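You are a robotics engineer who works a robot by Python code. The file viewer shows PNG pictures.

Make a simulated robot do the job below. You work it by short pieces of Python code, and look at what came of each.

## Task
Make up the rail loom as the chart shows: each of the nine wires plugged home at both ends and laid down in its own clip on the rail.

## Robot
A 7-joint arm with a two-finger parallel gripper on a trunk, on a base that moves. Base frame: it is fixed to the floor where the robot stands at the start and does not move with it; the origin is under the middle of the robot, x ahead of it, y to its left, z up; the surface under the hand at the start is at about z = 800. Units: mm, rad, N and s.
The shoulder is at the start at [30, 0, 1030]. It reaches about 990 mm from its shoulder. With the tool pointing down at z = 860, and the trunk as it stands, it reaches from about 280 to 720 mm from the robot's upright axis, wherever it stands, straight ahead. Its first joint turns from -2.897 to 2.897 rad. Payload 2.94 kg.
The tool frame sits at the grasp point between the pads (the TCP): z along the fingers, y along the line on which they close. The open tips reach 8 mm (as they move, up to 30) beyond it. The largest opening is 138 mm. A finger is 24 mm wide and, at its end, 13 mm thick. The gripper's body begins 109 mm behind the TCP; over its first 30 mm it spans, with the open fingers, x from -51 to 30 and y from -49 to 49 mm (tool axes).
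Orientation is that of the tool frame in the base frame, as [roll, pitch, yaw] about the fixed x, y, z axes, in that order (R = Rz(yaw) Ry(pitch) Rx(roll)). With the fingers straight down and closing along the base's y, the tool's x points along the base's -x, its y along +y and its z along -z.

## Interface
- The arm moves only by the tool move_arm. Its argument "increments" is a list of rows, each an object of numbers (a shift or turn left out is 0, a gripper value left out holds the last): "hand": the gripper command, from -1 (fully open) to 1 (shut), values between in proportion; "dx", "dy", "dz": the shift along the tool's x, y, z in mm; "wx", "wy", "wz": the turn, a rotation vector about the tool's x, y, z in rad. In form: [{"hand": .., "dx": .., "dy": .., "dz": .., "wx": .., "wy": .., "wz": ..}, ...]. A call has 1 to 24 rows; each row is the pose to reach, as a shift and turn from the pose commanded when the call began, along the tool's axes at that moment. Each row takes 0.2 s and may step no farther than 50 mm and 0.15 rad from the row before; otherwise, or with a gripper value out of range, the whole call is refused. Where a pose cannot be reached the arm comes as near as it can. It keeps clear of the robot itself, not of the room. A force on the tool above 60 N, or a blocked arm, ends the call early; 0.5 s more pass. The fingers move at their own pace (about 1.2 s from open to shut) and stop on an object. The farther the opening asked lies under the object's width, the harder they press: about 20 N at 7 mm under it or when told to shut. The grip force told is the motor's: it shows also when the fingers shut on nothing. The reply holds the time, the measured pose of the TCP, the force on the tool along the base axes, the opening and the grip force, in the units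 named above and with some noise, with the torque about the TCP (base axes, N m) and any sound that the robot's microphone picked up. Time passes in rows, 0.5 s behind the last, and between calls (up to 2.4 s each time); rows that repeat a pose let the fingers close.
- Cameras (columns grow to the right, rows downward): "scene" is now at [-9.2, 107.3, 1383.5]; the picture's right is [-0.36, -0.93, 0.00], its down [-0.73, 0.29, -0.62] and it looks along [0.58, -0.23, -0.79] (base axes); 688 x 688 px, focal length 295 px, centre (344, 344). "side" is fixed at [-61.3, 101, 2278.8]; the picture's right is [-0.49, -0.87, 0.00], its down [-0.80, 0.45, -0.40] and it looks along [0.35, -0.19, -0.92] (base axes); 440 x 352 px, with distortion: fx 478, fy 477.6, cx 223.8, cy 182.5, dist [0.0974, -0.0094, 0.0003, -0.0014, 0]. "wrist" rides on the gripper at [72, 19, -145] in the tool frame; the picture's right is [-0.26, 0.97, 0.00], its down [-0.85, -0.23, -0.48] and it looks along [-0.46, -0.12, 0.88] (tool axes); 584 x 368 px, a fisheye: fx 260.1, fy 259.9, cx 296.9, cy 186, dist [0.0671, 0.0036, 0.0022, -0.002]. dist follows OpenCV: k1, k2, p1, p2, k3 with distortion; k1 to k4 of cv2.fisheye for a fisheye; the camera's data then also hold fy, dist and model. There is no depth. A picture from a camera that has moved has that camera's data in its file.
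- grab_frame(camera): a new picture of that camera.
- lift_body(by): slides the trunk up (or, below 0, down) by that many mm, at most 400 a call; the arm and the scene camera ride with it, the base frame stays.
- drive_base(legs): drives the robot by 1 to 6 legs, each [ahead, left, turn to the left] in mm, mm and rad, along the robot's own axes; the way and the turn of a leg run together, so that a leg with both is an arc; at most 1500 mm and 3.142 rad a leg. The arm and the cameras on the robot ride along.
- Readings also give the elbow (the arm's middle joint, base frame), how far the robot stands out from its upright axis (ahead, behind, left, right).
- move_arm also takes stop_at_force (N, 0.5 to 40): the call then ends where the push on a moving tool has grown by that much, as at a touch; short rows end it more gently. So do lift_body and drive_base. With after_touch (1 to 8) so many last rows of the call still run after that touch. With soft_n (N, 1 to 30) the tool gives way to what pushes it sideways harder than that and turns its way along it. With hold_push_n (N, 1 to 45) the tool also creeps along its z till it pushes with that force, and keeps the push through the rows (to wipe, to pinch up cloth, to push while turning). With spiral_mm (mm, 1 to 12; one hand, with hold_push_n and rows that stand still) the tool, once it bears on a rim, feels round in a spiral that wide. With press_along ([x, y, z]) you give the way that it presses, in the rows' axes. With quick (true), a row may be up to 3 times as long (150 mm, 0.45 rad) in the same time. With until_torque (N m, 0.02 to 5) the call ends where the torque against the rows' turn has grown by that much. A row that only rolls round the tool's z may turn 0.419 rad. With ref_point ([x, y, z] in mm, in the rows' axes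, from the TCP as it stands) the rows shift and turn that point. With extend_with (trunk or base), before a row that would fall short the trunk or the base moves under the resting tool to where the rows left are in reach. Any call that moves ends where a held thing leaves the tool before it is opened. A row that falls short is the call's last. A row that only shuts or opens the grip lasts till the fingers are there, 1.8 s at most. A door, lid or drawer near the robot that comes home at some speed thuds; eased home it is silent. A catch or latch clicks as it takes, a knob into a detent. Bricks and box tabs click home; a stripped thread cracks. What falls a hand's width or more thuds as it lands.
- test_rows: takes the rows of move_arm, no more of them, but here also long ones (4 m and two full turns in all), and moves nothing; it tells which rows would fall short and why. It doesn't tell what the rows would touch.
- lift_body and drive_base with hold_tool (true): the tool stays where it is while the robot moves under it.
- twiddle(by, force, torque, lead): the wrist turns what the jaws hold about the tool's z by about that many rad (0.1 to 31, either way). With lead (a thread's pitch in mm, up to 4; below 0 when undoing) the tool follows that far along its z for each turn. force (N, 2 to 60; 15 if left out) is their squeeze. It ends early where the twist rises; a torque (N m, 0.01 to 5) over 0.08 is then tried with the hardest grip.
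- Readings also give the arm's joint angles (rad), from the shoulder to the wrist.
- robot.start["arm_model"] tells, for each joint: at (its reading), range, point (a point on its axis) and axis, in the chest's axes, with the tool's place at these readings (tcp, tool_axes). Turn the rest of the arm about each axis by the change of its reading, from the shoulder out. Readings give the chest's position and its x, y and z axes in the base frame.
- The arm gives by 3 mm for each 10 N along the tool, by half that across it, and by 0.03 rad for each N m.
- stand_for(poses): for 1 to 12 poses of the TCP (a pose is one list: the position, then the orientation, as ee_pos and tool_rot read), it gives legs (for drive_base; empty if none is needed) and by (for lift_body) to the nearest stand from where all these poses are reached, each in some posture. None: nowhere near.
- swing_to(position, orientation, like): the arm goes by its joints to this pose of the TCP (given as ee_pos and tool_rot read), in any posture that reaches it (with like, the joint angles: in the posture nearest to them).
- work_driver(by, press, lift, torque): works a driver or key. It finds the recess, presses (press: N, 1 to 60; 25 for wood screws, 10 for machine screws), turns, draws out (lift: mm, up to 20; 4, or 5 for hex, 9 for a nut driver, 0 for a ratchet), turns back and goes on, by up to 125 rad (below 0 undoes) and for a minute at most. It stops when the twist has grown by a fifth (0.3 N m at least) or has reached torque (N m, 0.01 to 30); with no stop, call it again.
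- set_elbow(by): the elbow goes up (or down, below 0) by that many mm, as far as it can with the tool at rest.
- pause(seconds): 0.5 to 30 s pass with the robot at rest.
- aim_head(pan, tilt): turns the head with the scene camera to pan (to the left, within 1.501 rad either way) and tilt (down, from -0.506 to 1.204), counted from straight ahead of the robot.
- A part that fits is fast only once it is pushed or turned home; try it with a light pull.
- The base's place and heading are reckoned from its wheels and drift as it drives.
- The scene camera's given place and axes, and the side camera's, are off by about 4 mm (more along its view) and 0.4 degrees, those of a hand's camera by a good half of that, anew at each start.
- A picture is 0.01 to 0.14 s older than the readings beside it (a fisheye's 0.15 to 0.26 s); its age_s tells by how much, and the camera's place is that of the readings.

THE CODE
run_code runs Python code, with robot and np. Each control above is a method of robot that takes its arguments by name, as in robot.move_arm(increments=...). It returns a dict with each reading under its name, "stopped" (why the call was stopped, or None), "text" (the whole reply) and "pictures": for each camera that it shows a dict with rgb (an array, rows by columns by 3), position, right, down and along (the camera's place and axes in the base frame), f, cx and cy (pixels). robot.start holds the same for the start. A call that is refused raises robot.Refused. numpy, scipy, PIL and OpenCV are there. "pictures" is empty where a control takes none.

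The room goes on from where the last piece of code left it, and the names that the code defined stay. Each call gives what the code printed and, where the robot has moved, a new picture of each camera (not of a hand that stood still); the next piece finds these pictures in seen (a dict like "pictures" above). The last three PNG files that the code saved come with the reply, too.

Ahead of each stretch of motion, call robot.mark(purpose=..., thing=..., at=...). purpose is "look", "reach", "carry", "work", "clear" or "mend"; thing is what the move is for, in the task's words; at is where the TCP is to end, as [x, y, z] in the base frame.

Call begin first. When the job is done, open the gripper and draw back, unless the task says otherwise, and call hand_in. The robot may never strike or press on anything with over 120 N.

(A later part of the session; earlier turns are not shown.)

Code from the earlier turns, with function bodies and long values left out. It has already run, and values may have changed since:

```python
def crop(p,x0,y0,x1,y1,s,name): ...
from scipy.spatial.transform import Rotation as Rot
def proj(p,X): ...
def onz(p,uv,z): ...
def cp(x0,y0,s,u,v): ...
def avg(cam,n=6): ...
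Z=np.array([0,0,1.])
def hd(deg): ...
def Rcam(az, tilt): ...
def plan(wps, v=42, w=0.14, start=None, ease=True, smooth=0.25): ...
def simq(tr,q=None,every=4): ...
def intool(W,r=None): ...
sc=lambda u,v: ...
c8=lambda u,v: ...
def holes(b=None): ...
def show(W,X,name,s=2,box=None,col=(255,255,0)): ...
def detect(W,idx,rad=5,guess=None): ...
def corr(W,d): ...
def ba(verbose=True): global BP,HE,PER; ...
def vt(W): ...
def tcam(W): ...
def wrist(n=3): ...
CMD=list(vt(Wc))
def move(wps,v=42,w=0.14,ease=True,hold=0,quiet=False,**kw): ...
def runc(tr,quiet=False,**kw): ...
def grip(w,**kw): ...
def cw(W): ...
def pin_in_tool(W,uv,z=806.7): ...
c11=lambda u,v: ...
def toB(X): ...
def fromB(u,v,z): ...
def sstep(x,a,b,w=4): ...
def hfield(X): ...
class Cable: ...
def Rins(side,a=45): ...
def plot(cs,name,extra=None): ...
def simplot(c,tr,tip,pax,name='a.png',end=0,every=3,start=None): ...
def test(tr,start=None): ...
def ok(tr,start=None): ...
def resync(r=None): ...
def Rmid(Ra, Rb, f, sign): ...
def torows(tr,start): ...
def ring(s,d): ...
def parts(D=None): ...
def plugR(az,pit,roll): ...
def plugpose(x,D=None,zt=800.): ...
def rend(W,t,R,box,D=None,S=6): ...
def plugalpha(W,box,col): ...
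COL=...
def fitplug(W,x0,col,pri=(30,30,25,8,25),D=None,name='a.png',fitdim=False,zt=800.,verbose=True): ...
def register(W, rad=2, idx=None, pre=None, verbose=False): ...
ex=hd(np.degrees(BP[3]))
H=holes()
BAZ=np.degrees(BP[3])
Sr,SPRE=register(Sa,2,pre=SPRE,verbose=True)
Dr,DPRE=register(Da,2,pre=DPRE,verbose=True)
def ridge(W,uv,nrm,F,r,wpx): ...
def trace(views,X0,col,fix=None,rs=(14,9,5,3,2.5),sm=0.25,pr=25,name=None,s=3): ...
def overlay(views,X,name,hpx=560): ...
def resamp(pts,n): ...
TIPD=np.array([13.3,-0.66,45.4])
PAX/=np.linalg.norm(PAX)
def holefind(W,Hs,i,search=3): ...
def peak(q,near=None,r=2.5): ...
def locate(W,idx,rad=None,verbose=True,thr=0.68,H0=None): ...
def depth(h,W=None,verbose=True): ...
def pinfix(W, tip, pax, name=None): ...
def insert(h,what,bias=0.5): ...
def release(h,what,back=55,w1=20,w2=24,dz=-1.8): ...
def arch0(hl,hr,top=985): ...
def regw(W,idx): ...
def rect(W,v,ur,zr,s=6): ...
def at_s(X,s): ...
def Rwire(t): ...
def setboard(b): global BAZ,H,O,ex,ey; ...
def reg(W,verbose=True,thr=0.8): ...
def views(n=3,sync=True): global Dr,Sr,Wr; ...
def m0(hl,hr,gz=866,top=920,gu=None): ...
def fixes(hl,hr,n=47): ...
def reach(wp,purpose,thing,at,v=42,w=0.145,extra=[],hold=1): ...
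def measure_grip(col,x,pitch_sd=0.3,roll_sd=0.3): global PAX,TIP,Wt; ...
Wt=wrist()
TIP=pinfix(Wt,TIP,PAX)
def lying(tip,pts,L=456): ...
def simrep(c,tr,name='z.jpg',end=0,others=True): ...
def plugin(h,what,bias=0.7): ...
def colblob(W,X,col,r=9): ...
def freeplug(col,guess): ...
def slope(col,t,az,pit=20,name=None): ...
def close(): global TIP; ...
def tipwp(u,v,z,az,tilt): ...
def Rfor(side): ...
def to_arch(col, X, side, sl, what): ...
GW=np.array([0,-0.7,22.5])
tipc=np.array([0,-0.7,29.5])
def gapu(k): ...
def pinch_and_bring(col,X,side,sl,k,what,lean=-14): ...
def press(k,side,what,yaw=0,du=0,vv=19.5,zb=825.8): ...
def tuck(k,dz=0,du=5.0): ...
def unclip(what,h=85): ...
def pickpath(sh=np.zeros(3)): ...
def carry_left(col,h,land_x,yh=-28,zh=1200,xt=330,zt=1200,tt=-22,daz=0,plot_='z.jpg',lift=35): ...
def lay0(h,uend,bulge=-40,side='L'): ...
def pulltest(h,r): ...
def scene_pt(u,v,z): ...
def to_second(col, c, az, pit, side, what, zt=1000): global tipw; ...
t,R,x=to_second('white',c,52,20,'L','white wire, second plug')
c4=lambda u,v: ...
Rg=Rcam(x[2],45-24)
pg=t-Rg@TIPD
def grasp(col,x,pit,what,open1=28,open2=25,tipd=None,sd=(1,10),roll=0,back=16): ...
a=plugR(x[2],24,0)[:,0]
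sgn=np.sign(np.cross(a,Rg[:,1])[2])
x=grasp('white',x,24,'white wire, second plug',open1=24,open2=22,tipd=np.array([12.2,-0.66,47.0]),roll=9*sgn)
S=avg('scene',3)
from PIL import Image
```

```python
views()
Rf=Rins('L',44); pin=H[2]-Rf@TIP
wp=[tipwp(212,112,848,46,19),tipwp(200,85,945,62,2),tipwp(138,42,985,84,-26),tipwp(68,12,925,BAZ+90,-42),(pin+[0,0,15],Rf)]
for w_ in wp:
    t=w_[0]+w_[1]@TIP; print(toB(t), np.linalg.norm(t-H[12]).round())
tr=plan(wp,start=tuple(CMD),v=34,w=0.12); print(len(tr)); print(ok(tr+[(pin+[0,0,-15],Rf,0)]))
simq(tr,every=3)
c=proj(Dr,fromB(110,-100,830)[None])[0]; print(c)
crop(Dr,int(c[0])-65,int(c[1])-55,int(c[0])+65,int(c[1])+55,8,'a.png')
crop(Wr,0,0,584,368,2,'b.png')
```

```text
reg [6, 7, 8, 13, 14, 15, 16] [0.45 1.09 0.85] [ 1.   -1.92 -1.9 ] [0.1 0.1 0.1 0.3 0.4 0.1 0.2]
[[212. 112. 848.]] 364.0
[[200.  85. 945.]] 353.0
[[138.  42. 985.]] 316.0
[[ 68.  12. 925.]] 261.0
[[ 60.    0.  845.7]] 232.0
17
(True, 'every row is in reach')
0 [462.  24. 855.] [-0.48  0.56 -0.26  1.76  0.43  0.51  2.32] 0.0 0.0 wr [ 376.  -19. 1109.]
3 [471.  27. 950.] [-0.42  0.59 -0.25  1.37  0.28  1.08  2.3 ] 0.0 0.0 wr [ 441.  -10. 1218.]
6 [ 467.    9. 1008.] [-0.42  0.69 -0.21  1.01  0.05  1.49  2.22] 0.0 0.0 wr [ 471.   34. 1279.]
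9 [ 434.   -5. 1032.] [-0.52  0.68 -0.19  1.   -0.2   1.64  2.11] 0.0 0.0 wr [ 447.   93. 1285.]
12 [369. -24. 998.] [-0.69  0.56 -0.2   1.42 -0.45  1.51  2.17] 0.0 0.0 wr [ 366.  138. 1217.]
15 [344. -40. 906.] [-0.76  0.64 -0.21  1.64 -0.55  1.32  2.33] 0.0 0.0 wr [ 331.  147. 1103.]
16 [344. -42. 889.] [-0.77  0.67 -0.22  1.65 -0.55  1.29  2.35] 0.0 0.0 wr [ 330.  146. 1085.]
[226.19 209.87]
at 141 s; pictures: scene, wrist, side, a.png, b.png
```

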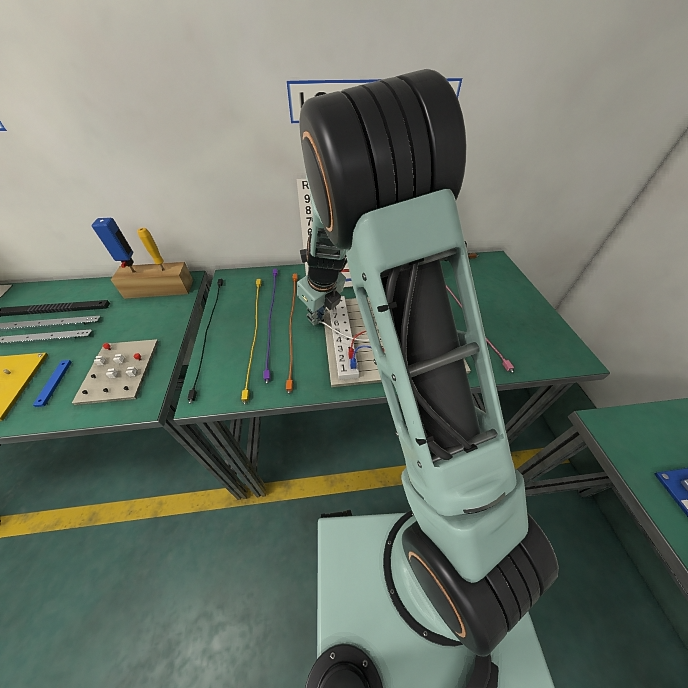

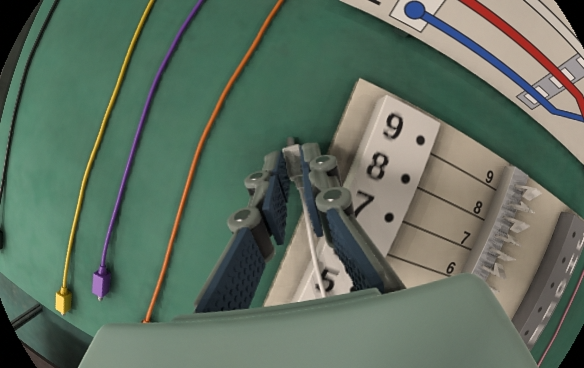

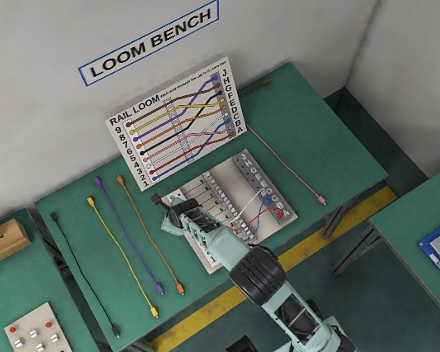

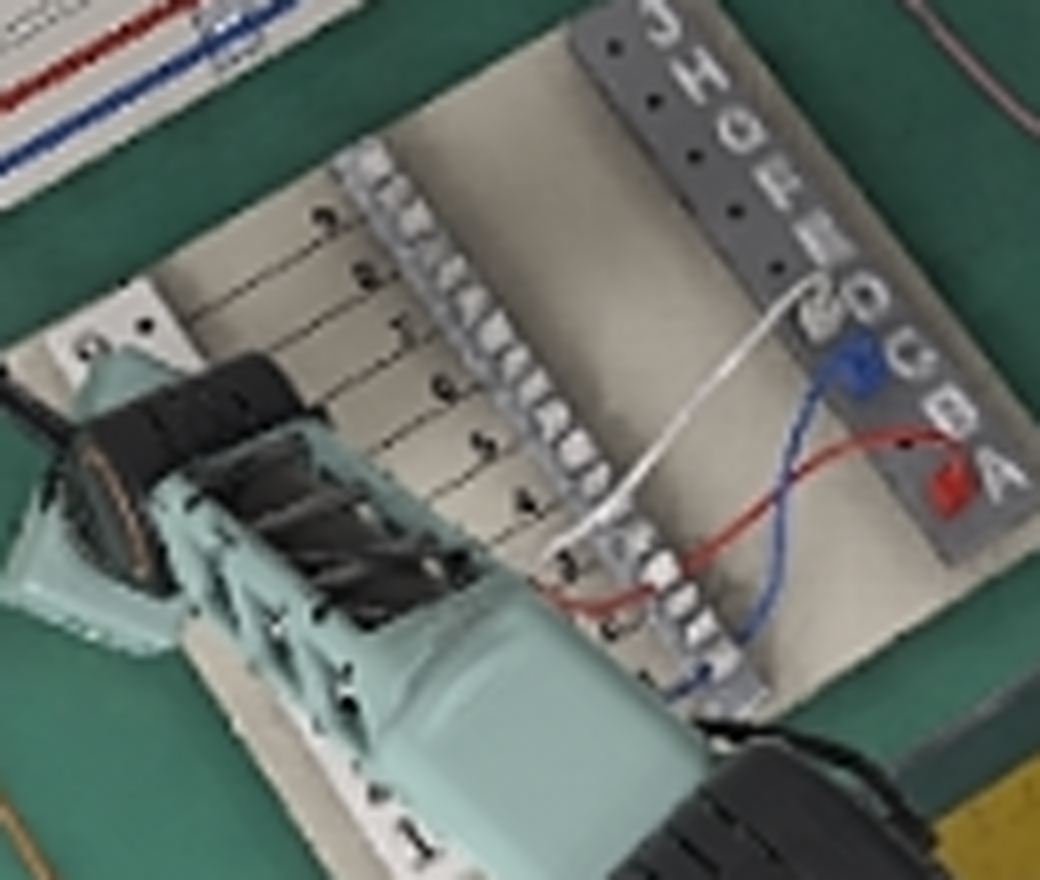

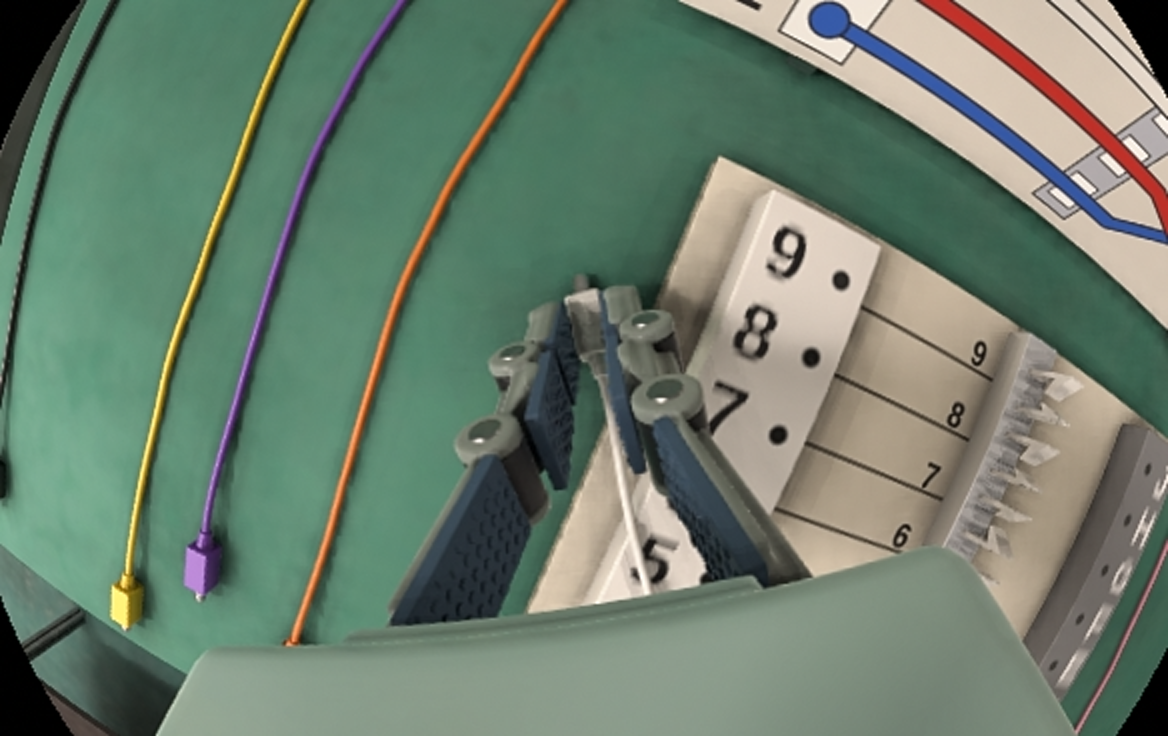

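```python
robot.mark(purpose='carry',thing='white wire, second plug to socket 3',at=(pin+[0,0,15]).round().tolist())
r=runc(tr+[tr[-1]])
views(); print(depth(2))
crop(Wr,200,70,400,290,4,'a.png')
c=proj(Sr,fromB(70,-100,880)[None])[0]; crop(Sr,int(c[0])-90,int(c[1])-80,int(c[0])+90,int(c[1])+70,6,'b.png')
```

```text
t 145.8 p [346.7 -38.1 888.8] z [ 0.04 -0.69 -0.72] x [-0.04  0.72 -0.69] F [-0.4, 0.3, -0.1] T [0.02, 0.0, -0.01] w 13.3 ff 20.0 q [-0.85  0.7  -0.34  1.62 -0.47  1.28  2.29] stop None
   >> joints allow a turn about the tool's z of: [1.92, -5.76]
   vt [346.09 -36.54 887.48] err [ 2.43  5.41 -1.99] rot err mrad [  6.   0. -11.]
reg [2, 3, 4, 5, 6, 7, 8, 15] [-0.27  1.74  0.23] [-0.57  1.2  -1.26] [0.1 0.2 0.2 0.2 0.1 0.1 0.2 0.1]
board shift [-0.98 -0.08 -1.17] rot mrad [ 0.32 -5.61 -2.7 ] res {2: 0.1, 3: 0.2, 4: 0.1, 5: 0.1, 6: 0.1, 7: 0.1, 8: 0.1}
[ -3.17  -5.49 -14.56]
at 146 s; pictures: scene, wrist, side, a.png, b.png
```

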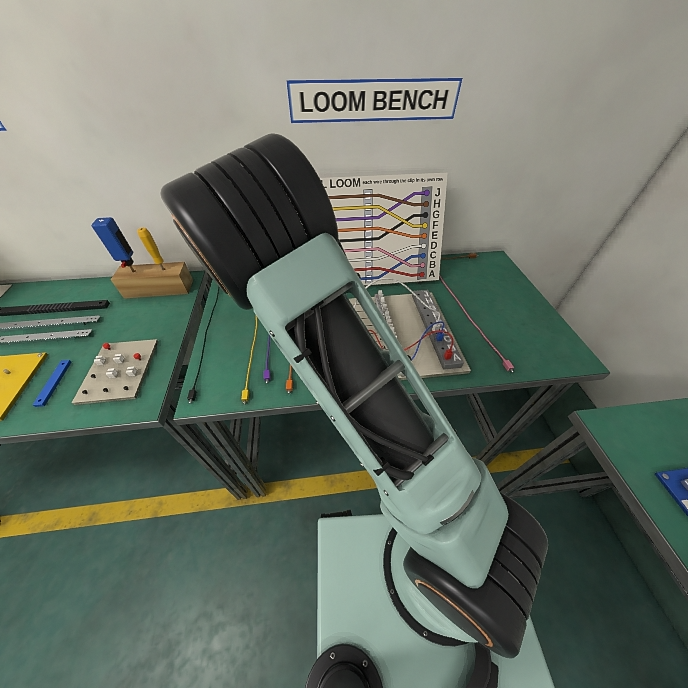

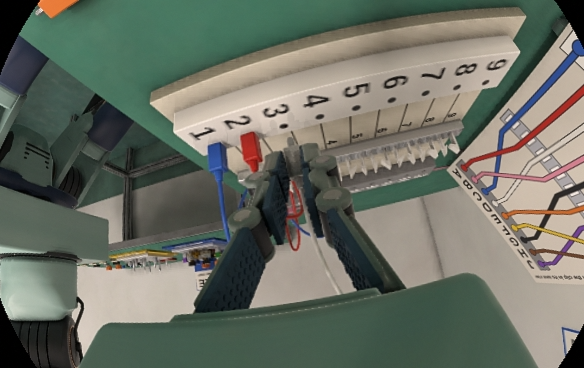

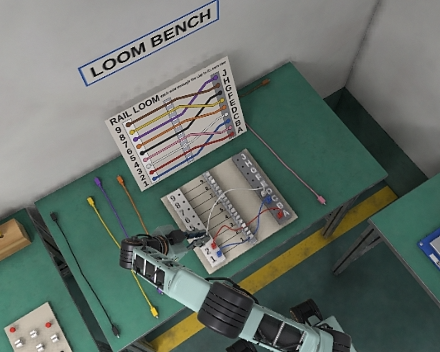

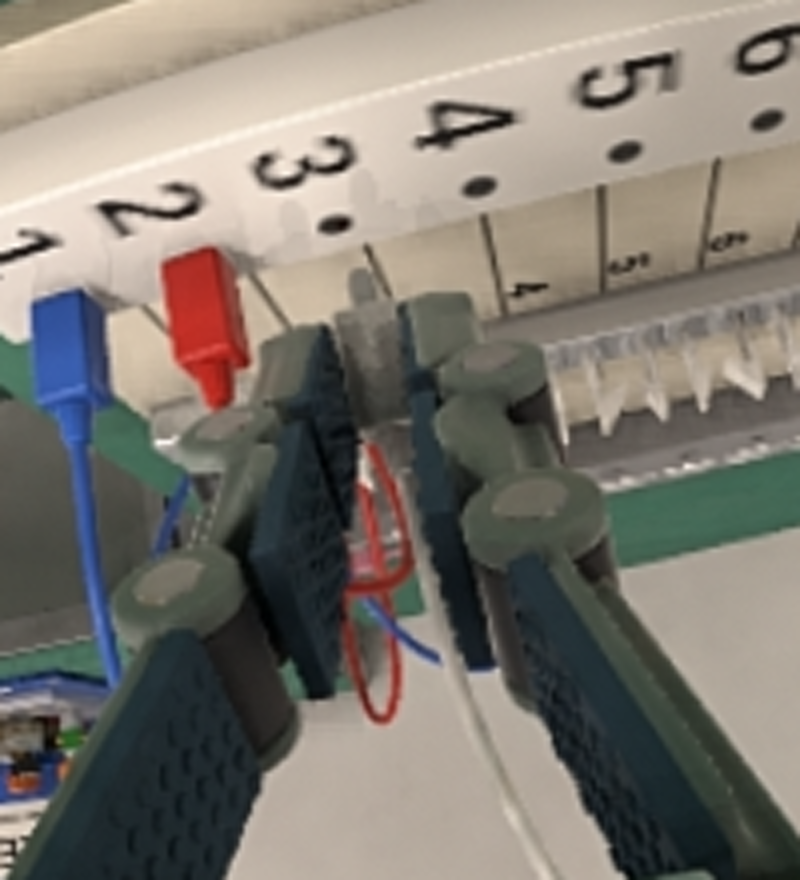

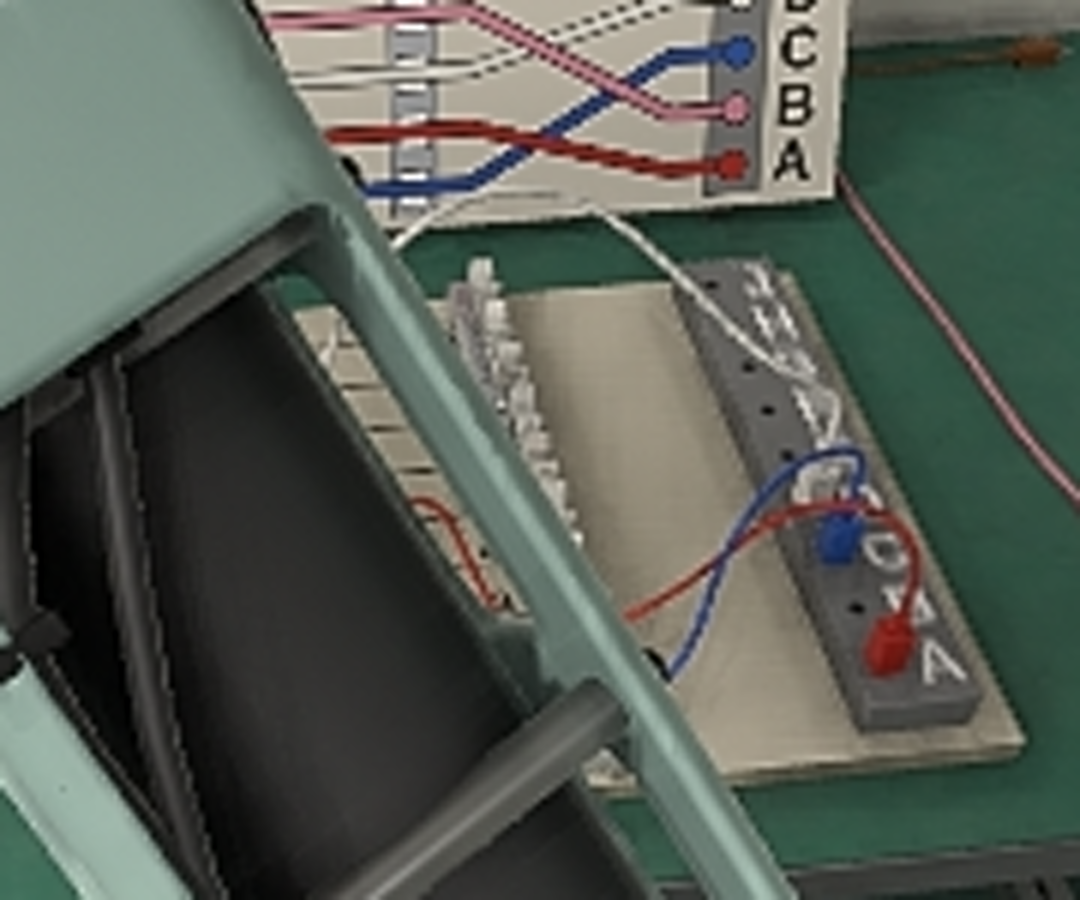

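```python
W=wrist(6); p,R=vt(W)
show(W,np.array([p+R@TIP,p+R@(TIP-9.4*PAX),p+R@(TIP-33.4*PAX)]),'a.png',10,(255,115,335,195))
```

```text
at 146 s; pictures: a.png
```

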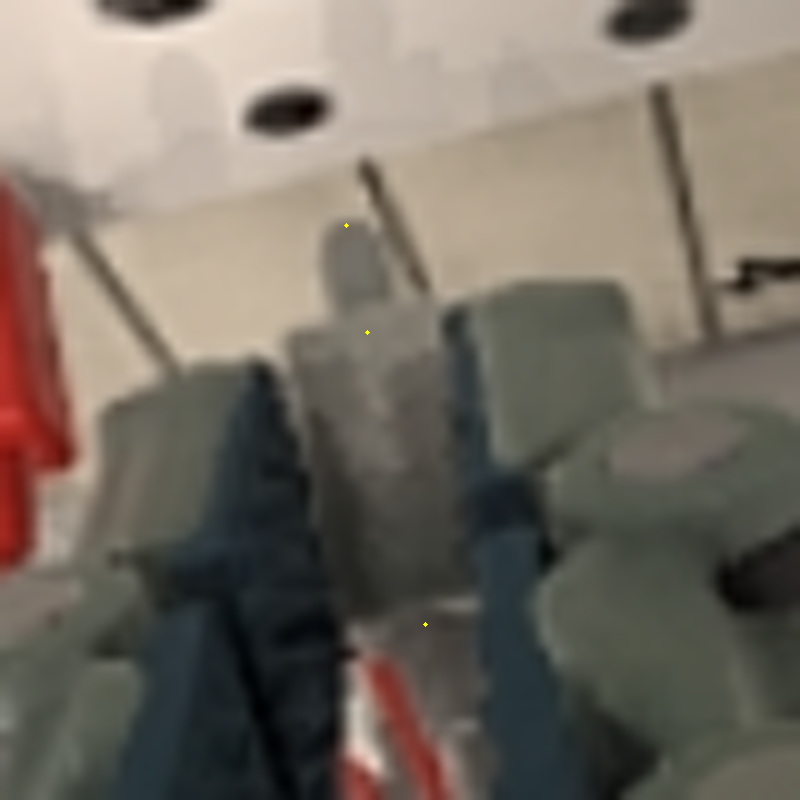

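```python
res=plugin(2,'white wire, plug in socket 3',bias=0.3); print(res)
c=proj(Dr,fromB(110,-100,830)[None])[0]; crop(Dr,int(c[0])-65,int(c[1])-55,int(c[0])+65,int(c[1])+55,8,'c.png')
c=proj(Sr,fromB(70,-100,880)[None])[0]; crop(Sr,int(c[0])-90,int(c[1])-80,int(c[0])+90,int(c[1])+70,6,'b.png')
```

```text
board shift [-0.98 -0.08 -1.17] rot mrad [ 0.32 -5.62 -2.71] res {2: 0.1, 3: 0.2, 4: 0.1, 5: 0.1, 6: 0.1, 7: 0.1, 8: 0.1}
d [ -3.18  -5.19 -14.56]
t 148.5 p [343.3 -42.8 864.3] z [ 0.05 -0.7  -0.72] x [-0.04  0.72 -0.7 ] F [1.6, 2.1, 11.5] T [-0.25, -0.09, 0.05] w 13.3 ff 19.3 q [-0.85  0.73 -0.34  1.66 -0.47  1.22  2.33] stop None
   >> joints allow a turn about the tool's z of: [1.92, -5.76]
   >> heard: snap
   vt [339.52 -42.15 864.71] err [-3.39 -0.42  8.29] rot err mrad [-9. -5.  2.]
snap True depth [0.89 0.67 9.2 ]
pull [4.5, 1.7, -7.9] depth [ 0.95 -0.58 10.4 ]
t 151.1 p [338.   -6.9 905. ] z [ 0.05 -0.69 -0.72] x [-0.04  0.72 -0.69] F [-0.3, 1.3, 0.1] T [-0.02, 0.0, 0.05] w 23.0 ff 0.0 q [-0.9   0.69 -0.33  1.58 -0.45  1.35  2.3 ] stop None
   >> joints allow a turn about the tool's z of: [1.92, -5.76]
   vt [336.5   -6.16 906.03] err [-4.16 -2.35  1.93] rot err mrad [ 1. -5.  6.]
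reg [3, 4, 5, 6, 7, 8, 14, 16] [ 0.24 -0.33 -1.36] [-0.12  0.27 -0.65] [0.1 0.1 0.1 0.1 0.2 0.1 0.1 0.2]
True
at 151 s; pictures: scene, wrist, side, a.png, c.png, b.png
```

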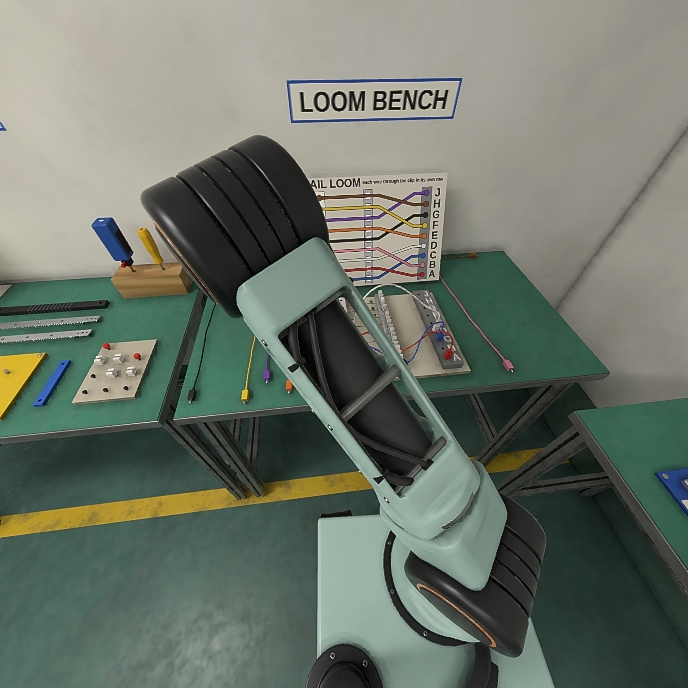

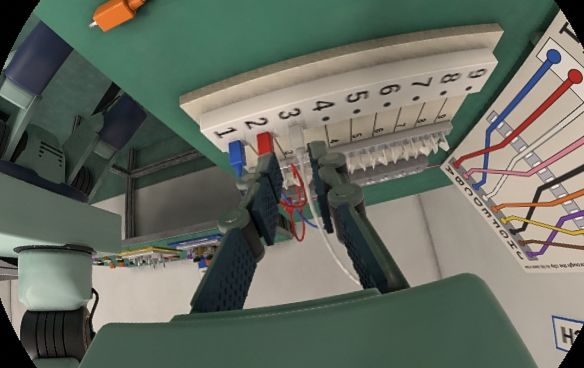

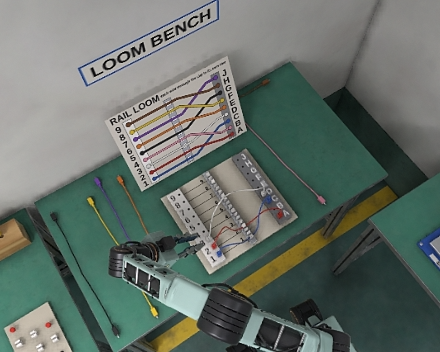

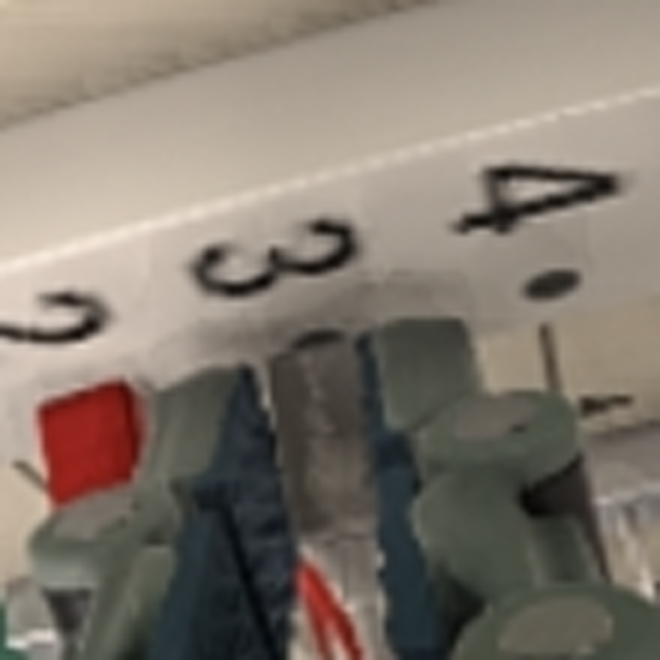

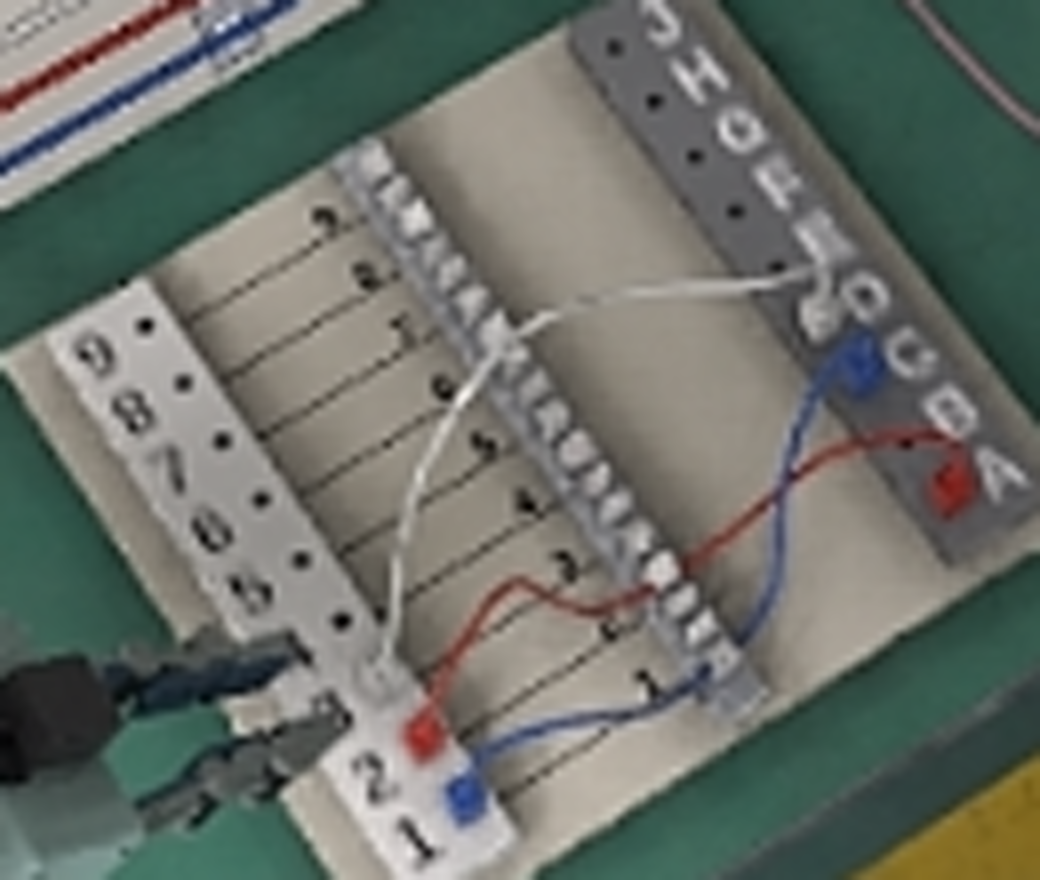

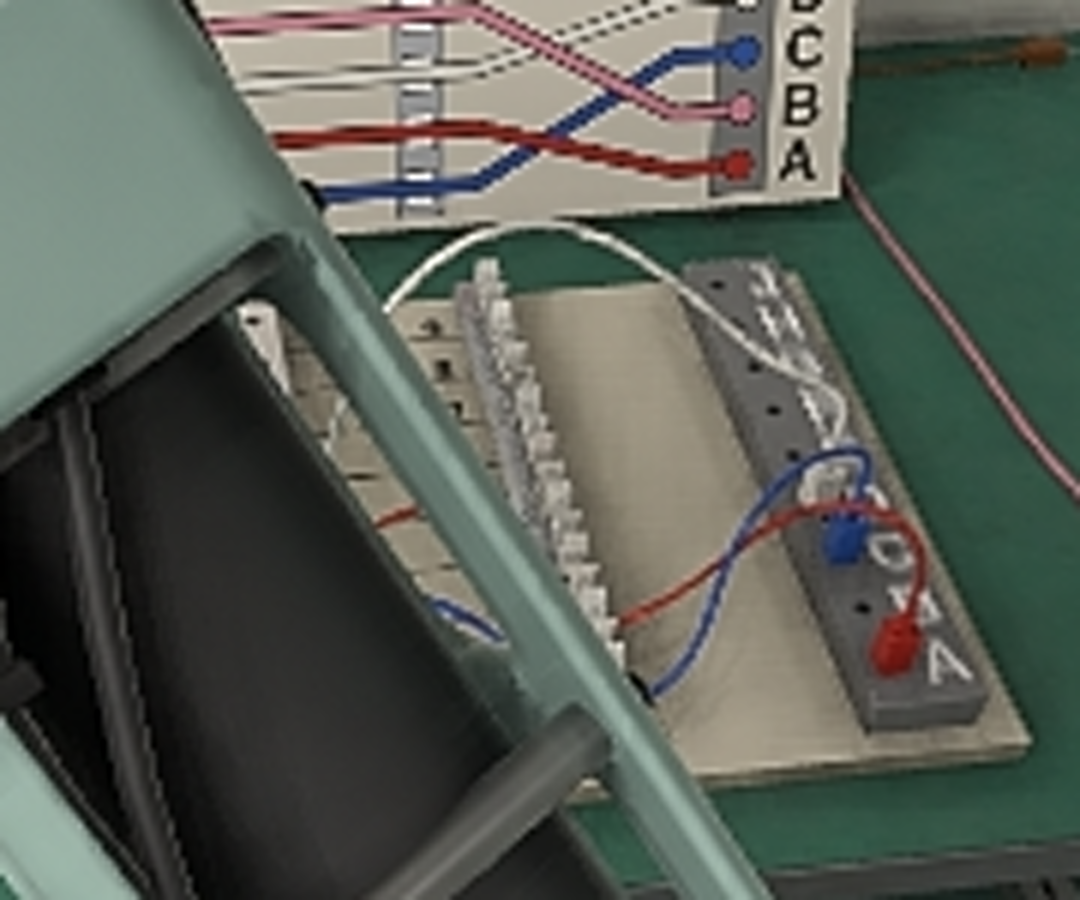

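```python
crop(Wr,215,95,345,185,9,'a.png')
# manual triangulation of the arch from the scene and side pictures
print(COL); print(GW,tipc)
X0=resamp([H[2]-9*Z,H[2]+12*Z,H[2]+33*Z,fromB(70,-8,895),fromB(110,-50,935),fromB(150,-115,950),fromB(125,-180,925),fromB(97,-225,890),H[12]+33*Z,H[12]+12*Z,H[12]-9*Z],47)
overlay([Sr,Dr,Wr],X0,'b.png')
```

```text
{'red': (165, 35, 30), 'pink': (205, 115, 140), 'blue': (35, 70, 165), 'white': (205, 200, 190), 'black': (35, 33, 33), 'orange': (200, 100, 30), 'purple': (105, 50, 150), 'yellow': (210, 175, 35), 'brown': (100, 55, 30)}
[ 0.  -0.7 22.5] [ 0.  -0.7 29.5]
at 151 s; pictures: a.png, b.png
```

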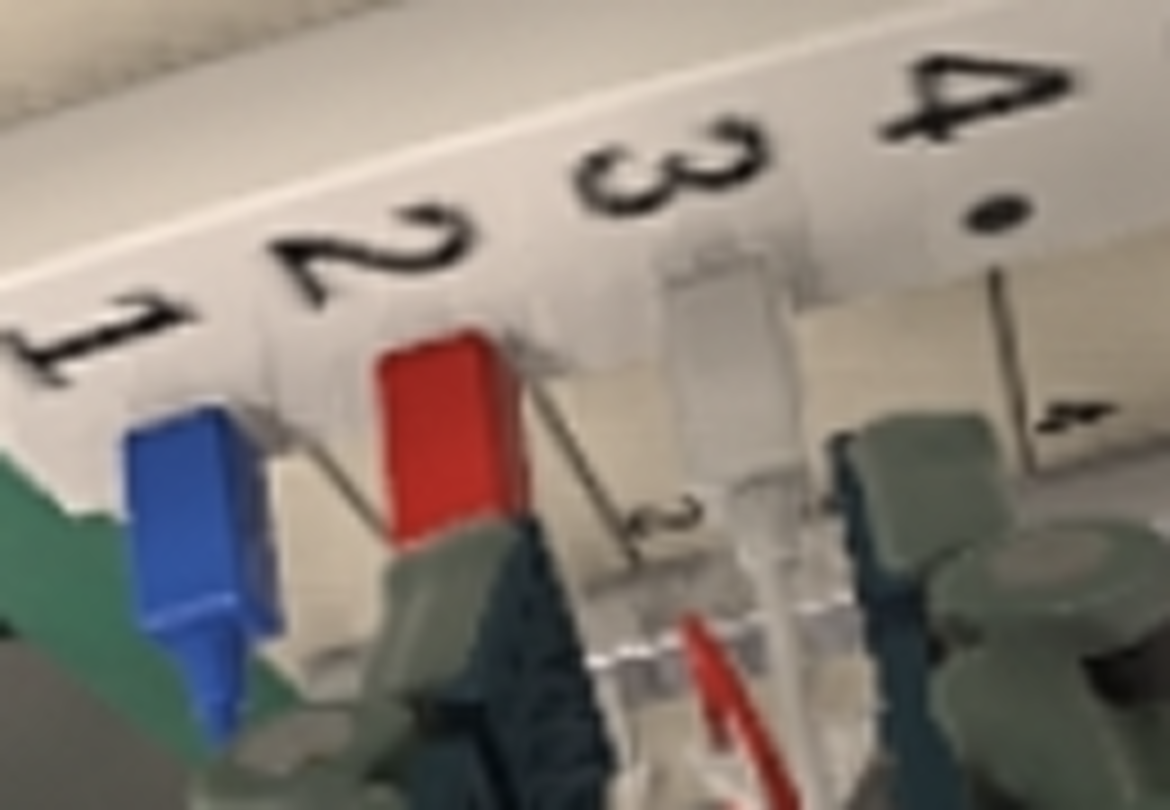

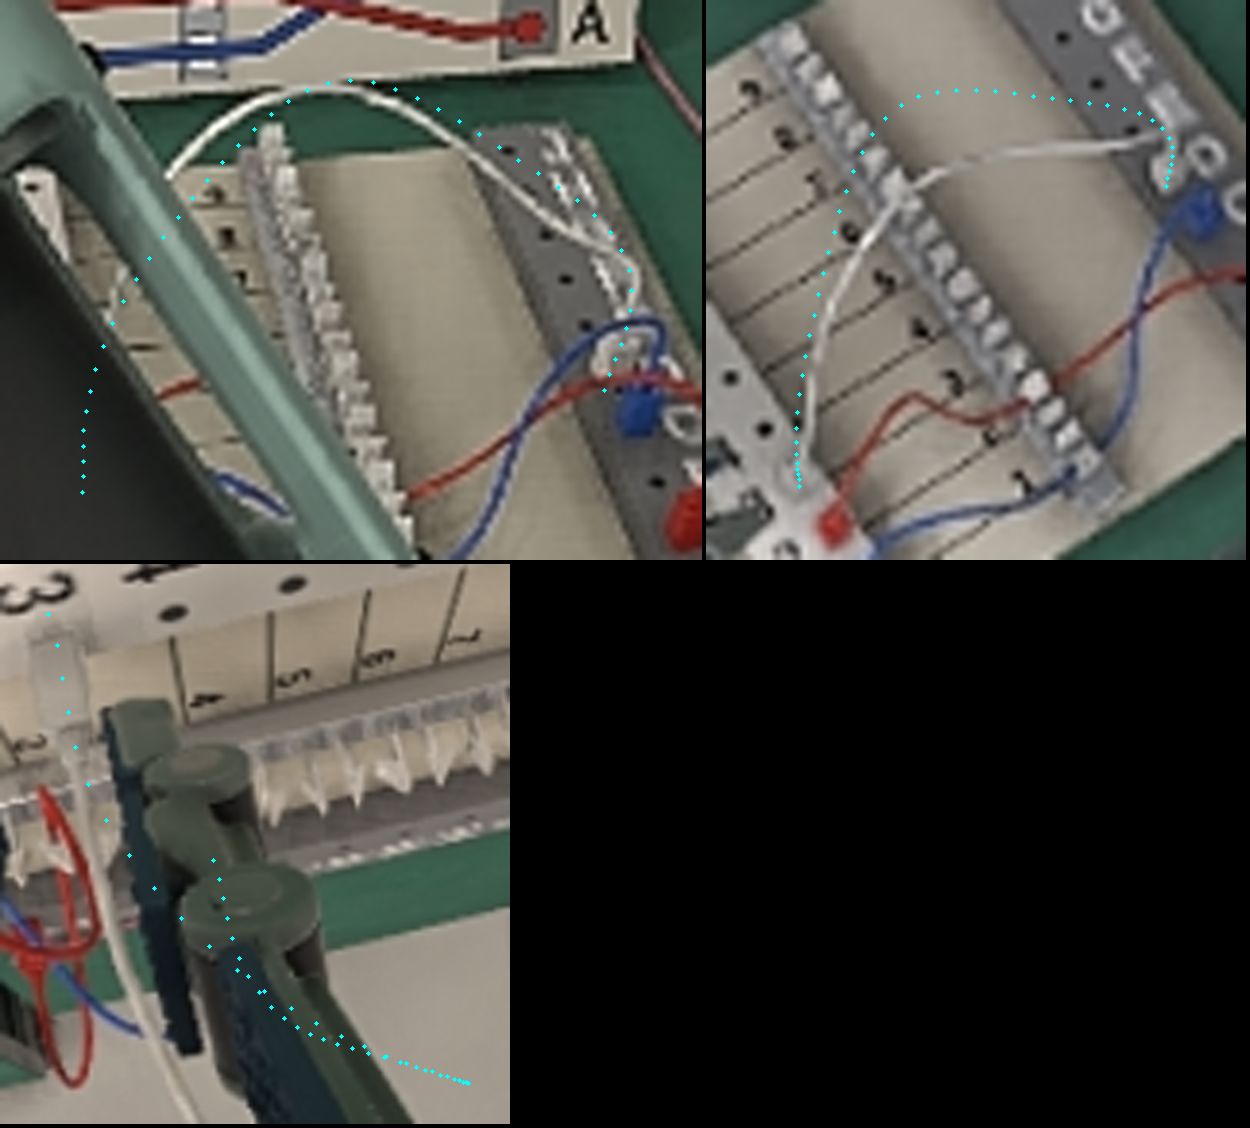

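```python
X0=resamp([H[2]-9*Z,H[2]+12*Z,H[2]+33*Z,fromB(62,-4,895),fromB(82,-35,945),fromB(113,-105,976),fromB(108,-165,945),fromB(95,-222,895),H[12]+33*Z,H[12]+12*Z,H[12]-9*Z],47)
X,cnt=trace([Sr,Dr,Wr],X0,'white',fix=fixes(2,12),rs=(9,6,4,3,2.5),name='b.png'); print(cnt.sum(1)); print(toB(X)[::2].round()); print(at_s(X,214))
```

```text
[27 40 10]
[[  60.    0.  822.]
 [  60.   -0.  841.]
 [  58.   -1.  861.]
 [  57.   -2.  881.]
 [  59.   -5.  900.]
 [  63.  -11.  918.]
 [  71.  -20.  934.]
 [  79.  -31.  949.]
 [  87.  -45.  962.]
 [  94.  -60.  972.]
 [ 100.  -75.  980.]
 [ 104.  -93.  982.]
 [ 105. -111.  977.]
 [ 103. -129.  967.]
 [  99. -146.  956.]
 [  95. -162.  946.]
 [  92. -179.  937.]
 [  89. -195.  927.]
 [  88. -209.  915.]
 [  88. -221.  899.]
 [  89. -227.  881.]
 [  90. -229.  861.]
 [  91. -229.  841.]
 [  90. -230.  822.]]
(array([ 394.03, -152.89,  982.1 ]), array([ 0.21, -0.98, -0.05]), np.float64(450.4166431926412))
at 151 s; pictures: b.png
```

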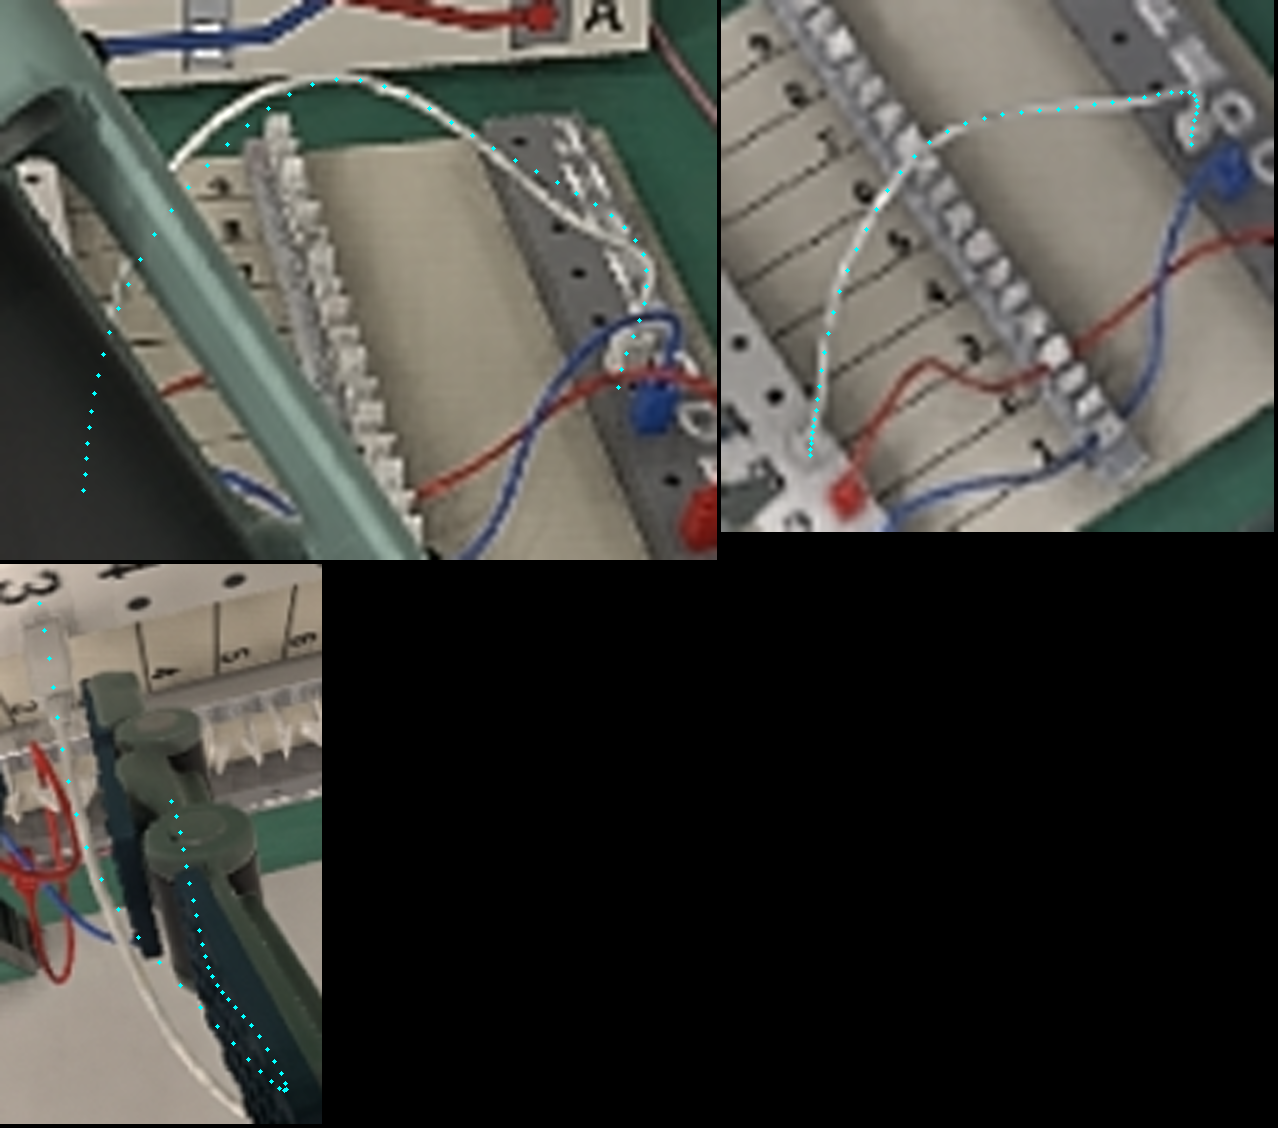

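```python
X0=X.copy(); i=np.arange(47); X0[:,2]+=13*np.exp(-((i-15)/5.)**2)-7*np.exp(-((i-35)/4.)**2); X0-=np.outer(2*np.exp(-((i-15)/5.)**2),ex)
X,cnt=trace([Sr,Dr,Wr],X0,'white',fix=fixes(2,12),rs=(6,4,3,2.5),name='c.png'); print(cnt.sum(1)); print(at_s(X,218))
r=to_arch('white',X,'L',218,'white wire, its middle for clip 3')
views(); X,cnt=trace([Sr,Dr,Wr],X,'white',fix=fixes(2,12),rs=(7,5,3,2.5),name='b.png'); print(cnt.sum(1)); print(toB(at_s(X,237)[0]),at_s(X,237))
```

```text
[32 40 11]
(array([ 389.67, -145.78,  986.76]), array([ 0.29, -0.95, -0.14]), np.float64(460.90138149918124))
grip [[ 103.04 -102.27  981.92]] [-0.16  0.91  0.37] L 460.90138149918124
t 153.5 p [ 395.8 -187.7 1033.2] z [-0.06  0.37 -0.93] x [-0.15  0.91  0.37] F [-0.3, 0.3, -0.1] T [0.02, 0.04, 0.03] w 29.2 ff 0.1 q [ 0.04  0.46 -0.3   1.38  0.47  1.52  1.  ] stop None
   >> joints allow a turn about the tool's z of: [2.094, -5.061]
   vt [ 394.47 -187.17 1035.72] err [-3.8  -3.27  2.33] rot err mrad [ 1. -0. -7.]
reg [3, 4, 5, 6, 7, 8, 13, 16, 17] [1.4  0.42 0.4 ] [-0.95  1.96 -0.05] [0.  0.  0.  0.  0.  0.  0.  0.1 0. ]
[45 42 37]
[[ 103.85 -101.09  981.3 ]] (array([ 394.7 , -162.34,  981.3 ]), array([ 0.16, -0.92, -0.35]), np.float64(462.45145077607077))
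at 154 s; pictures: scene, wrist, side, c.png, b.png
```

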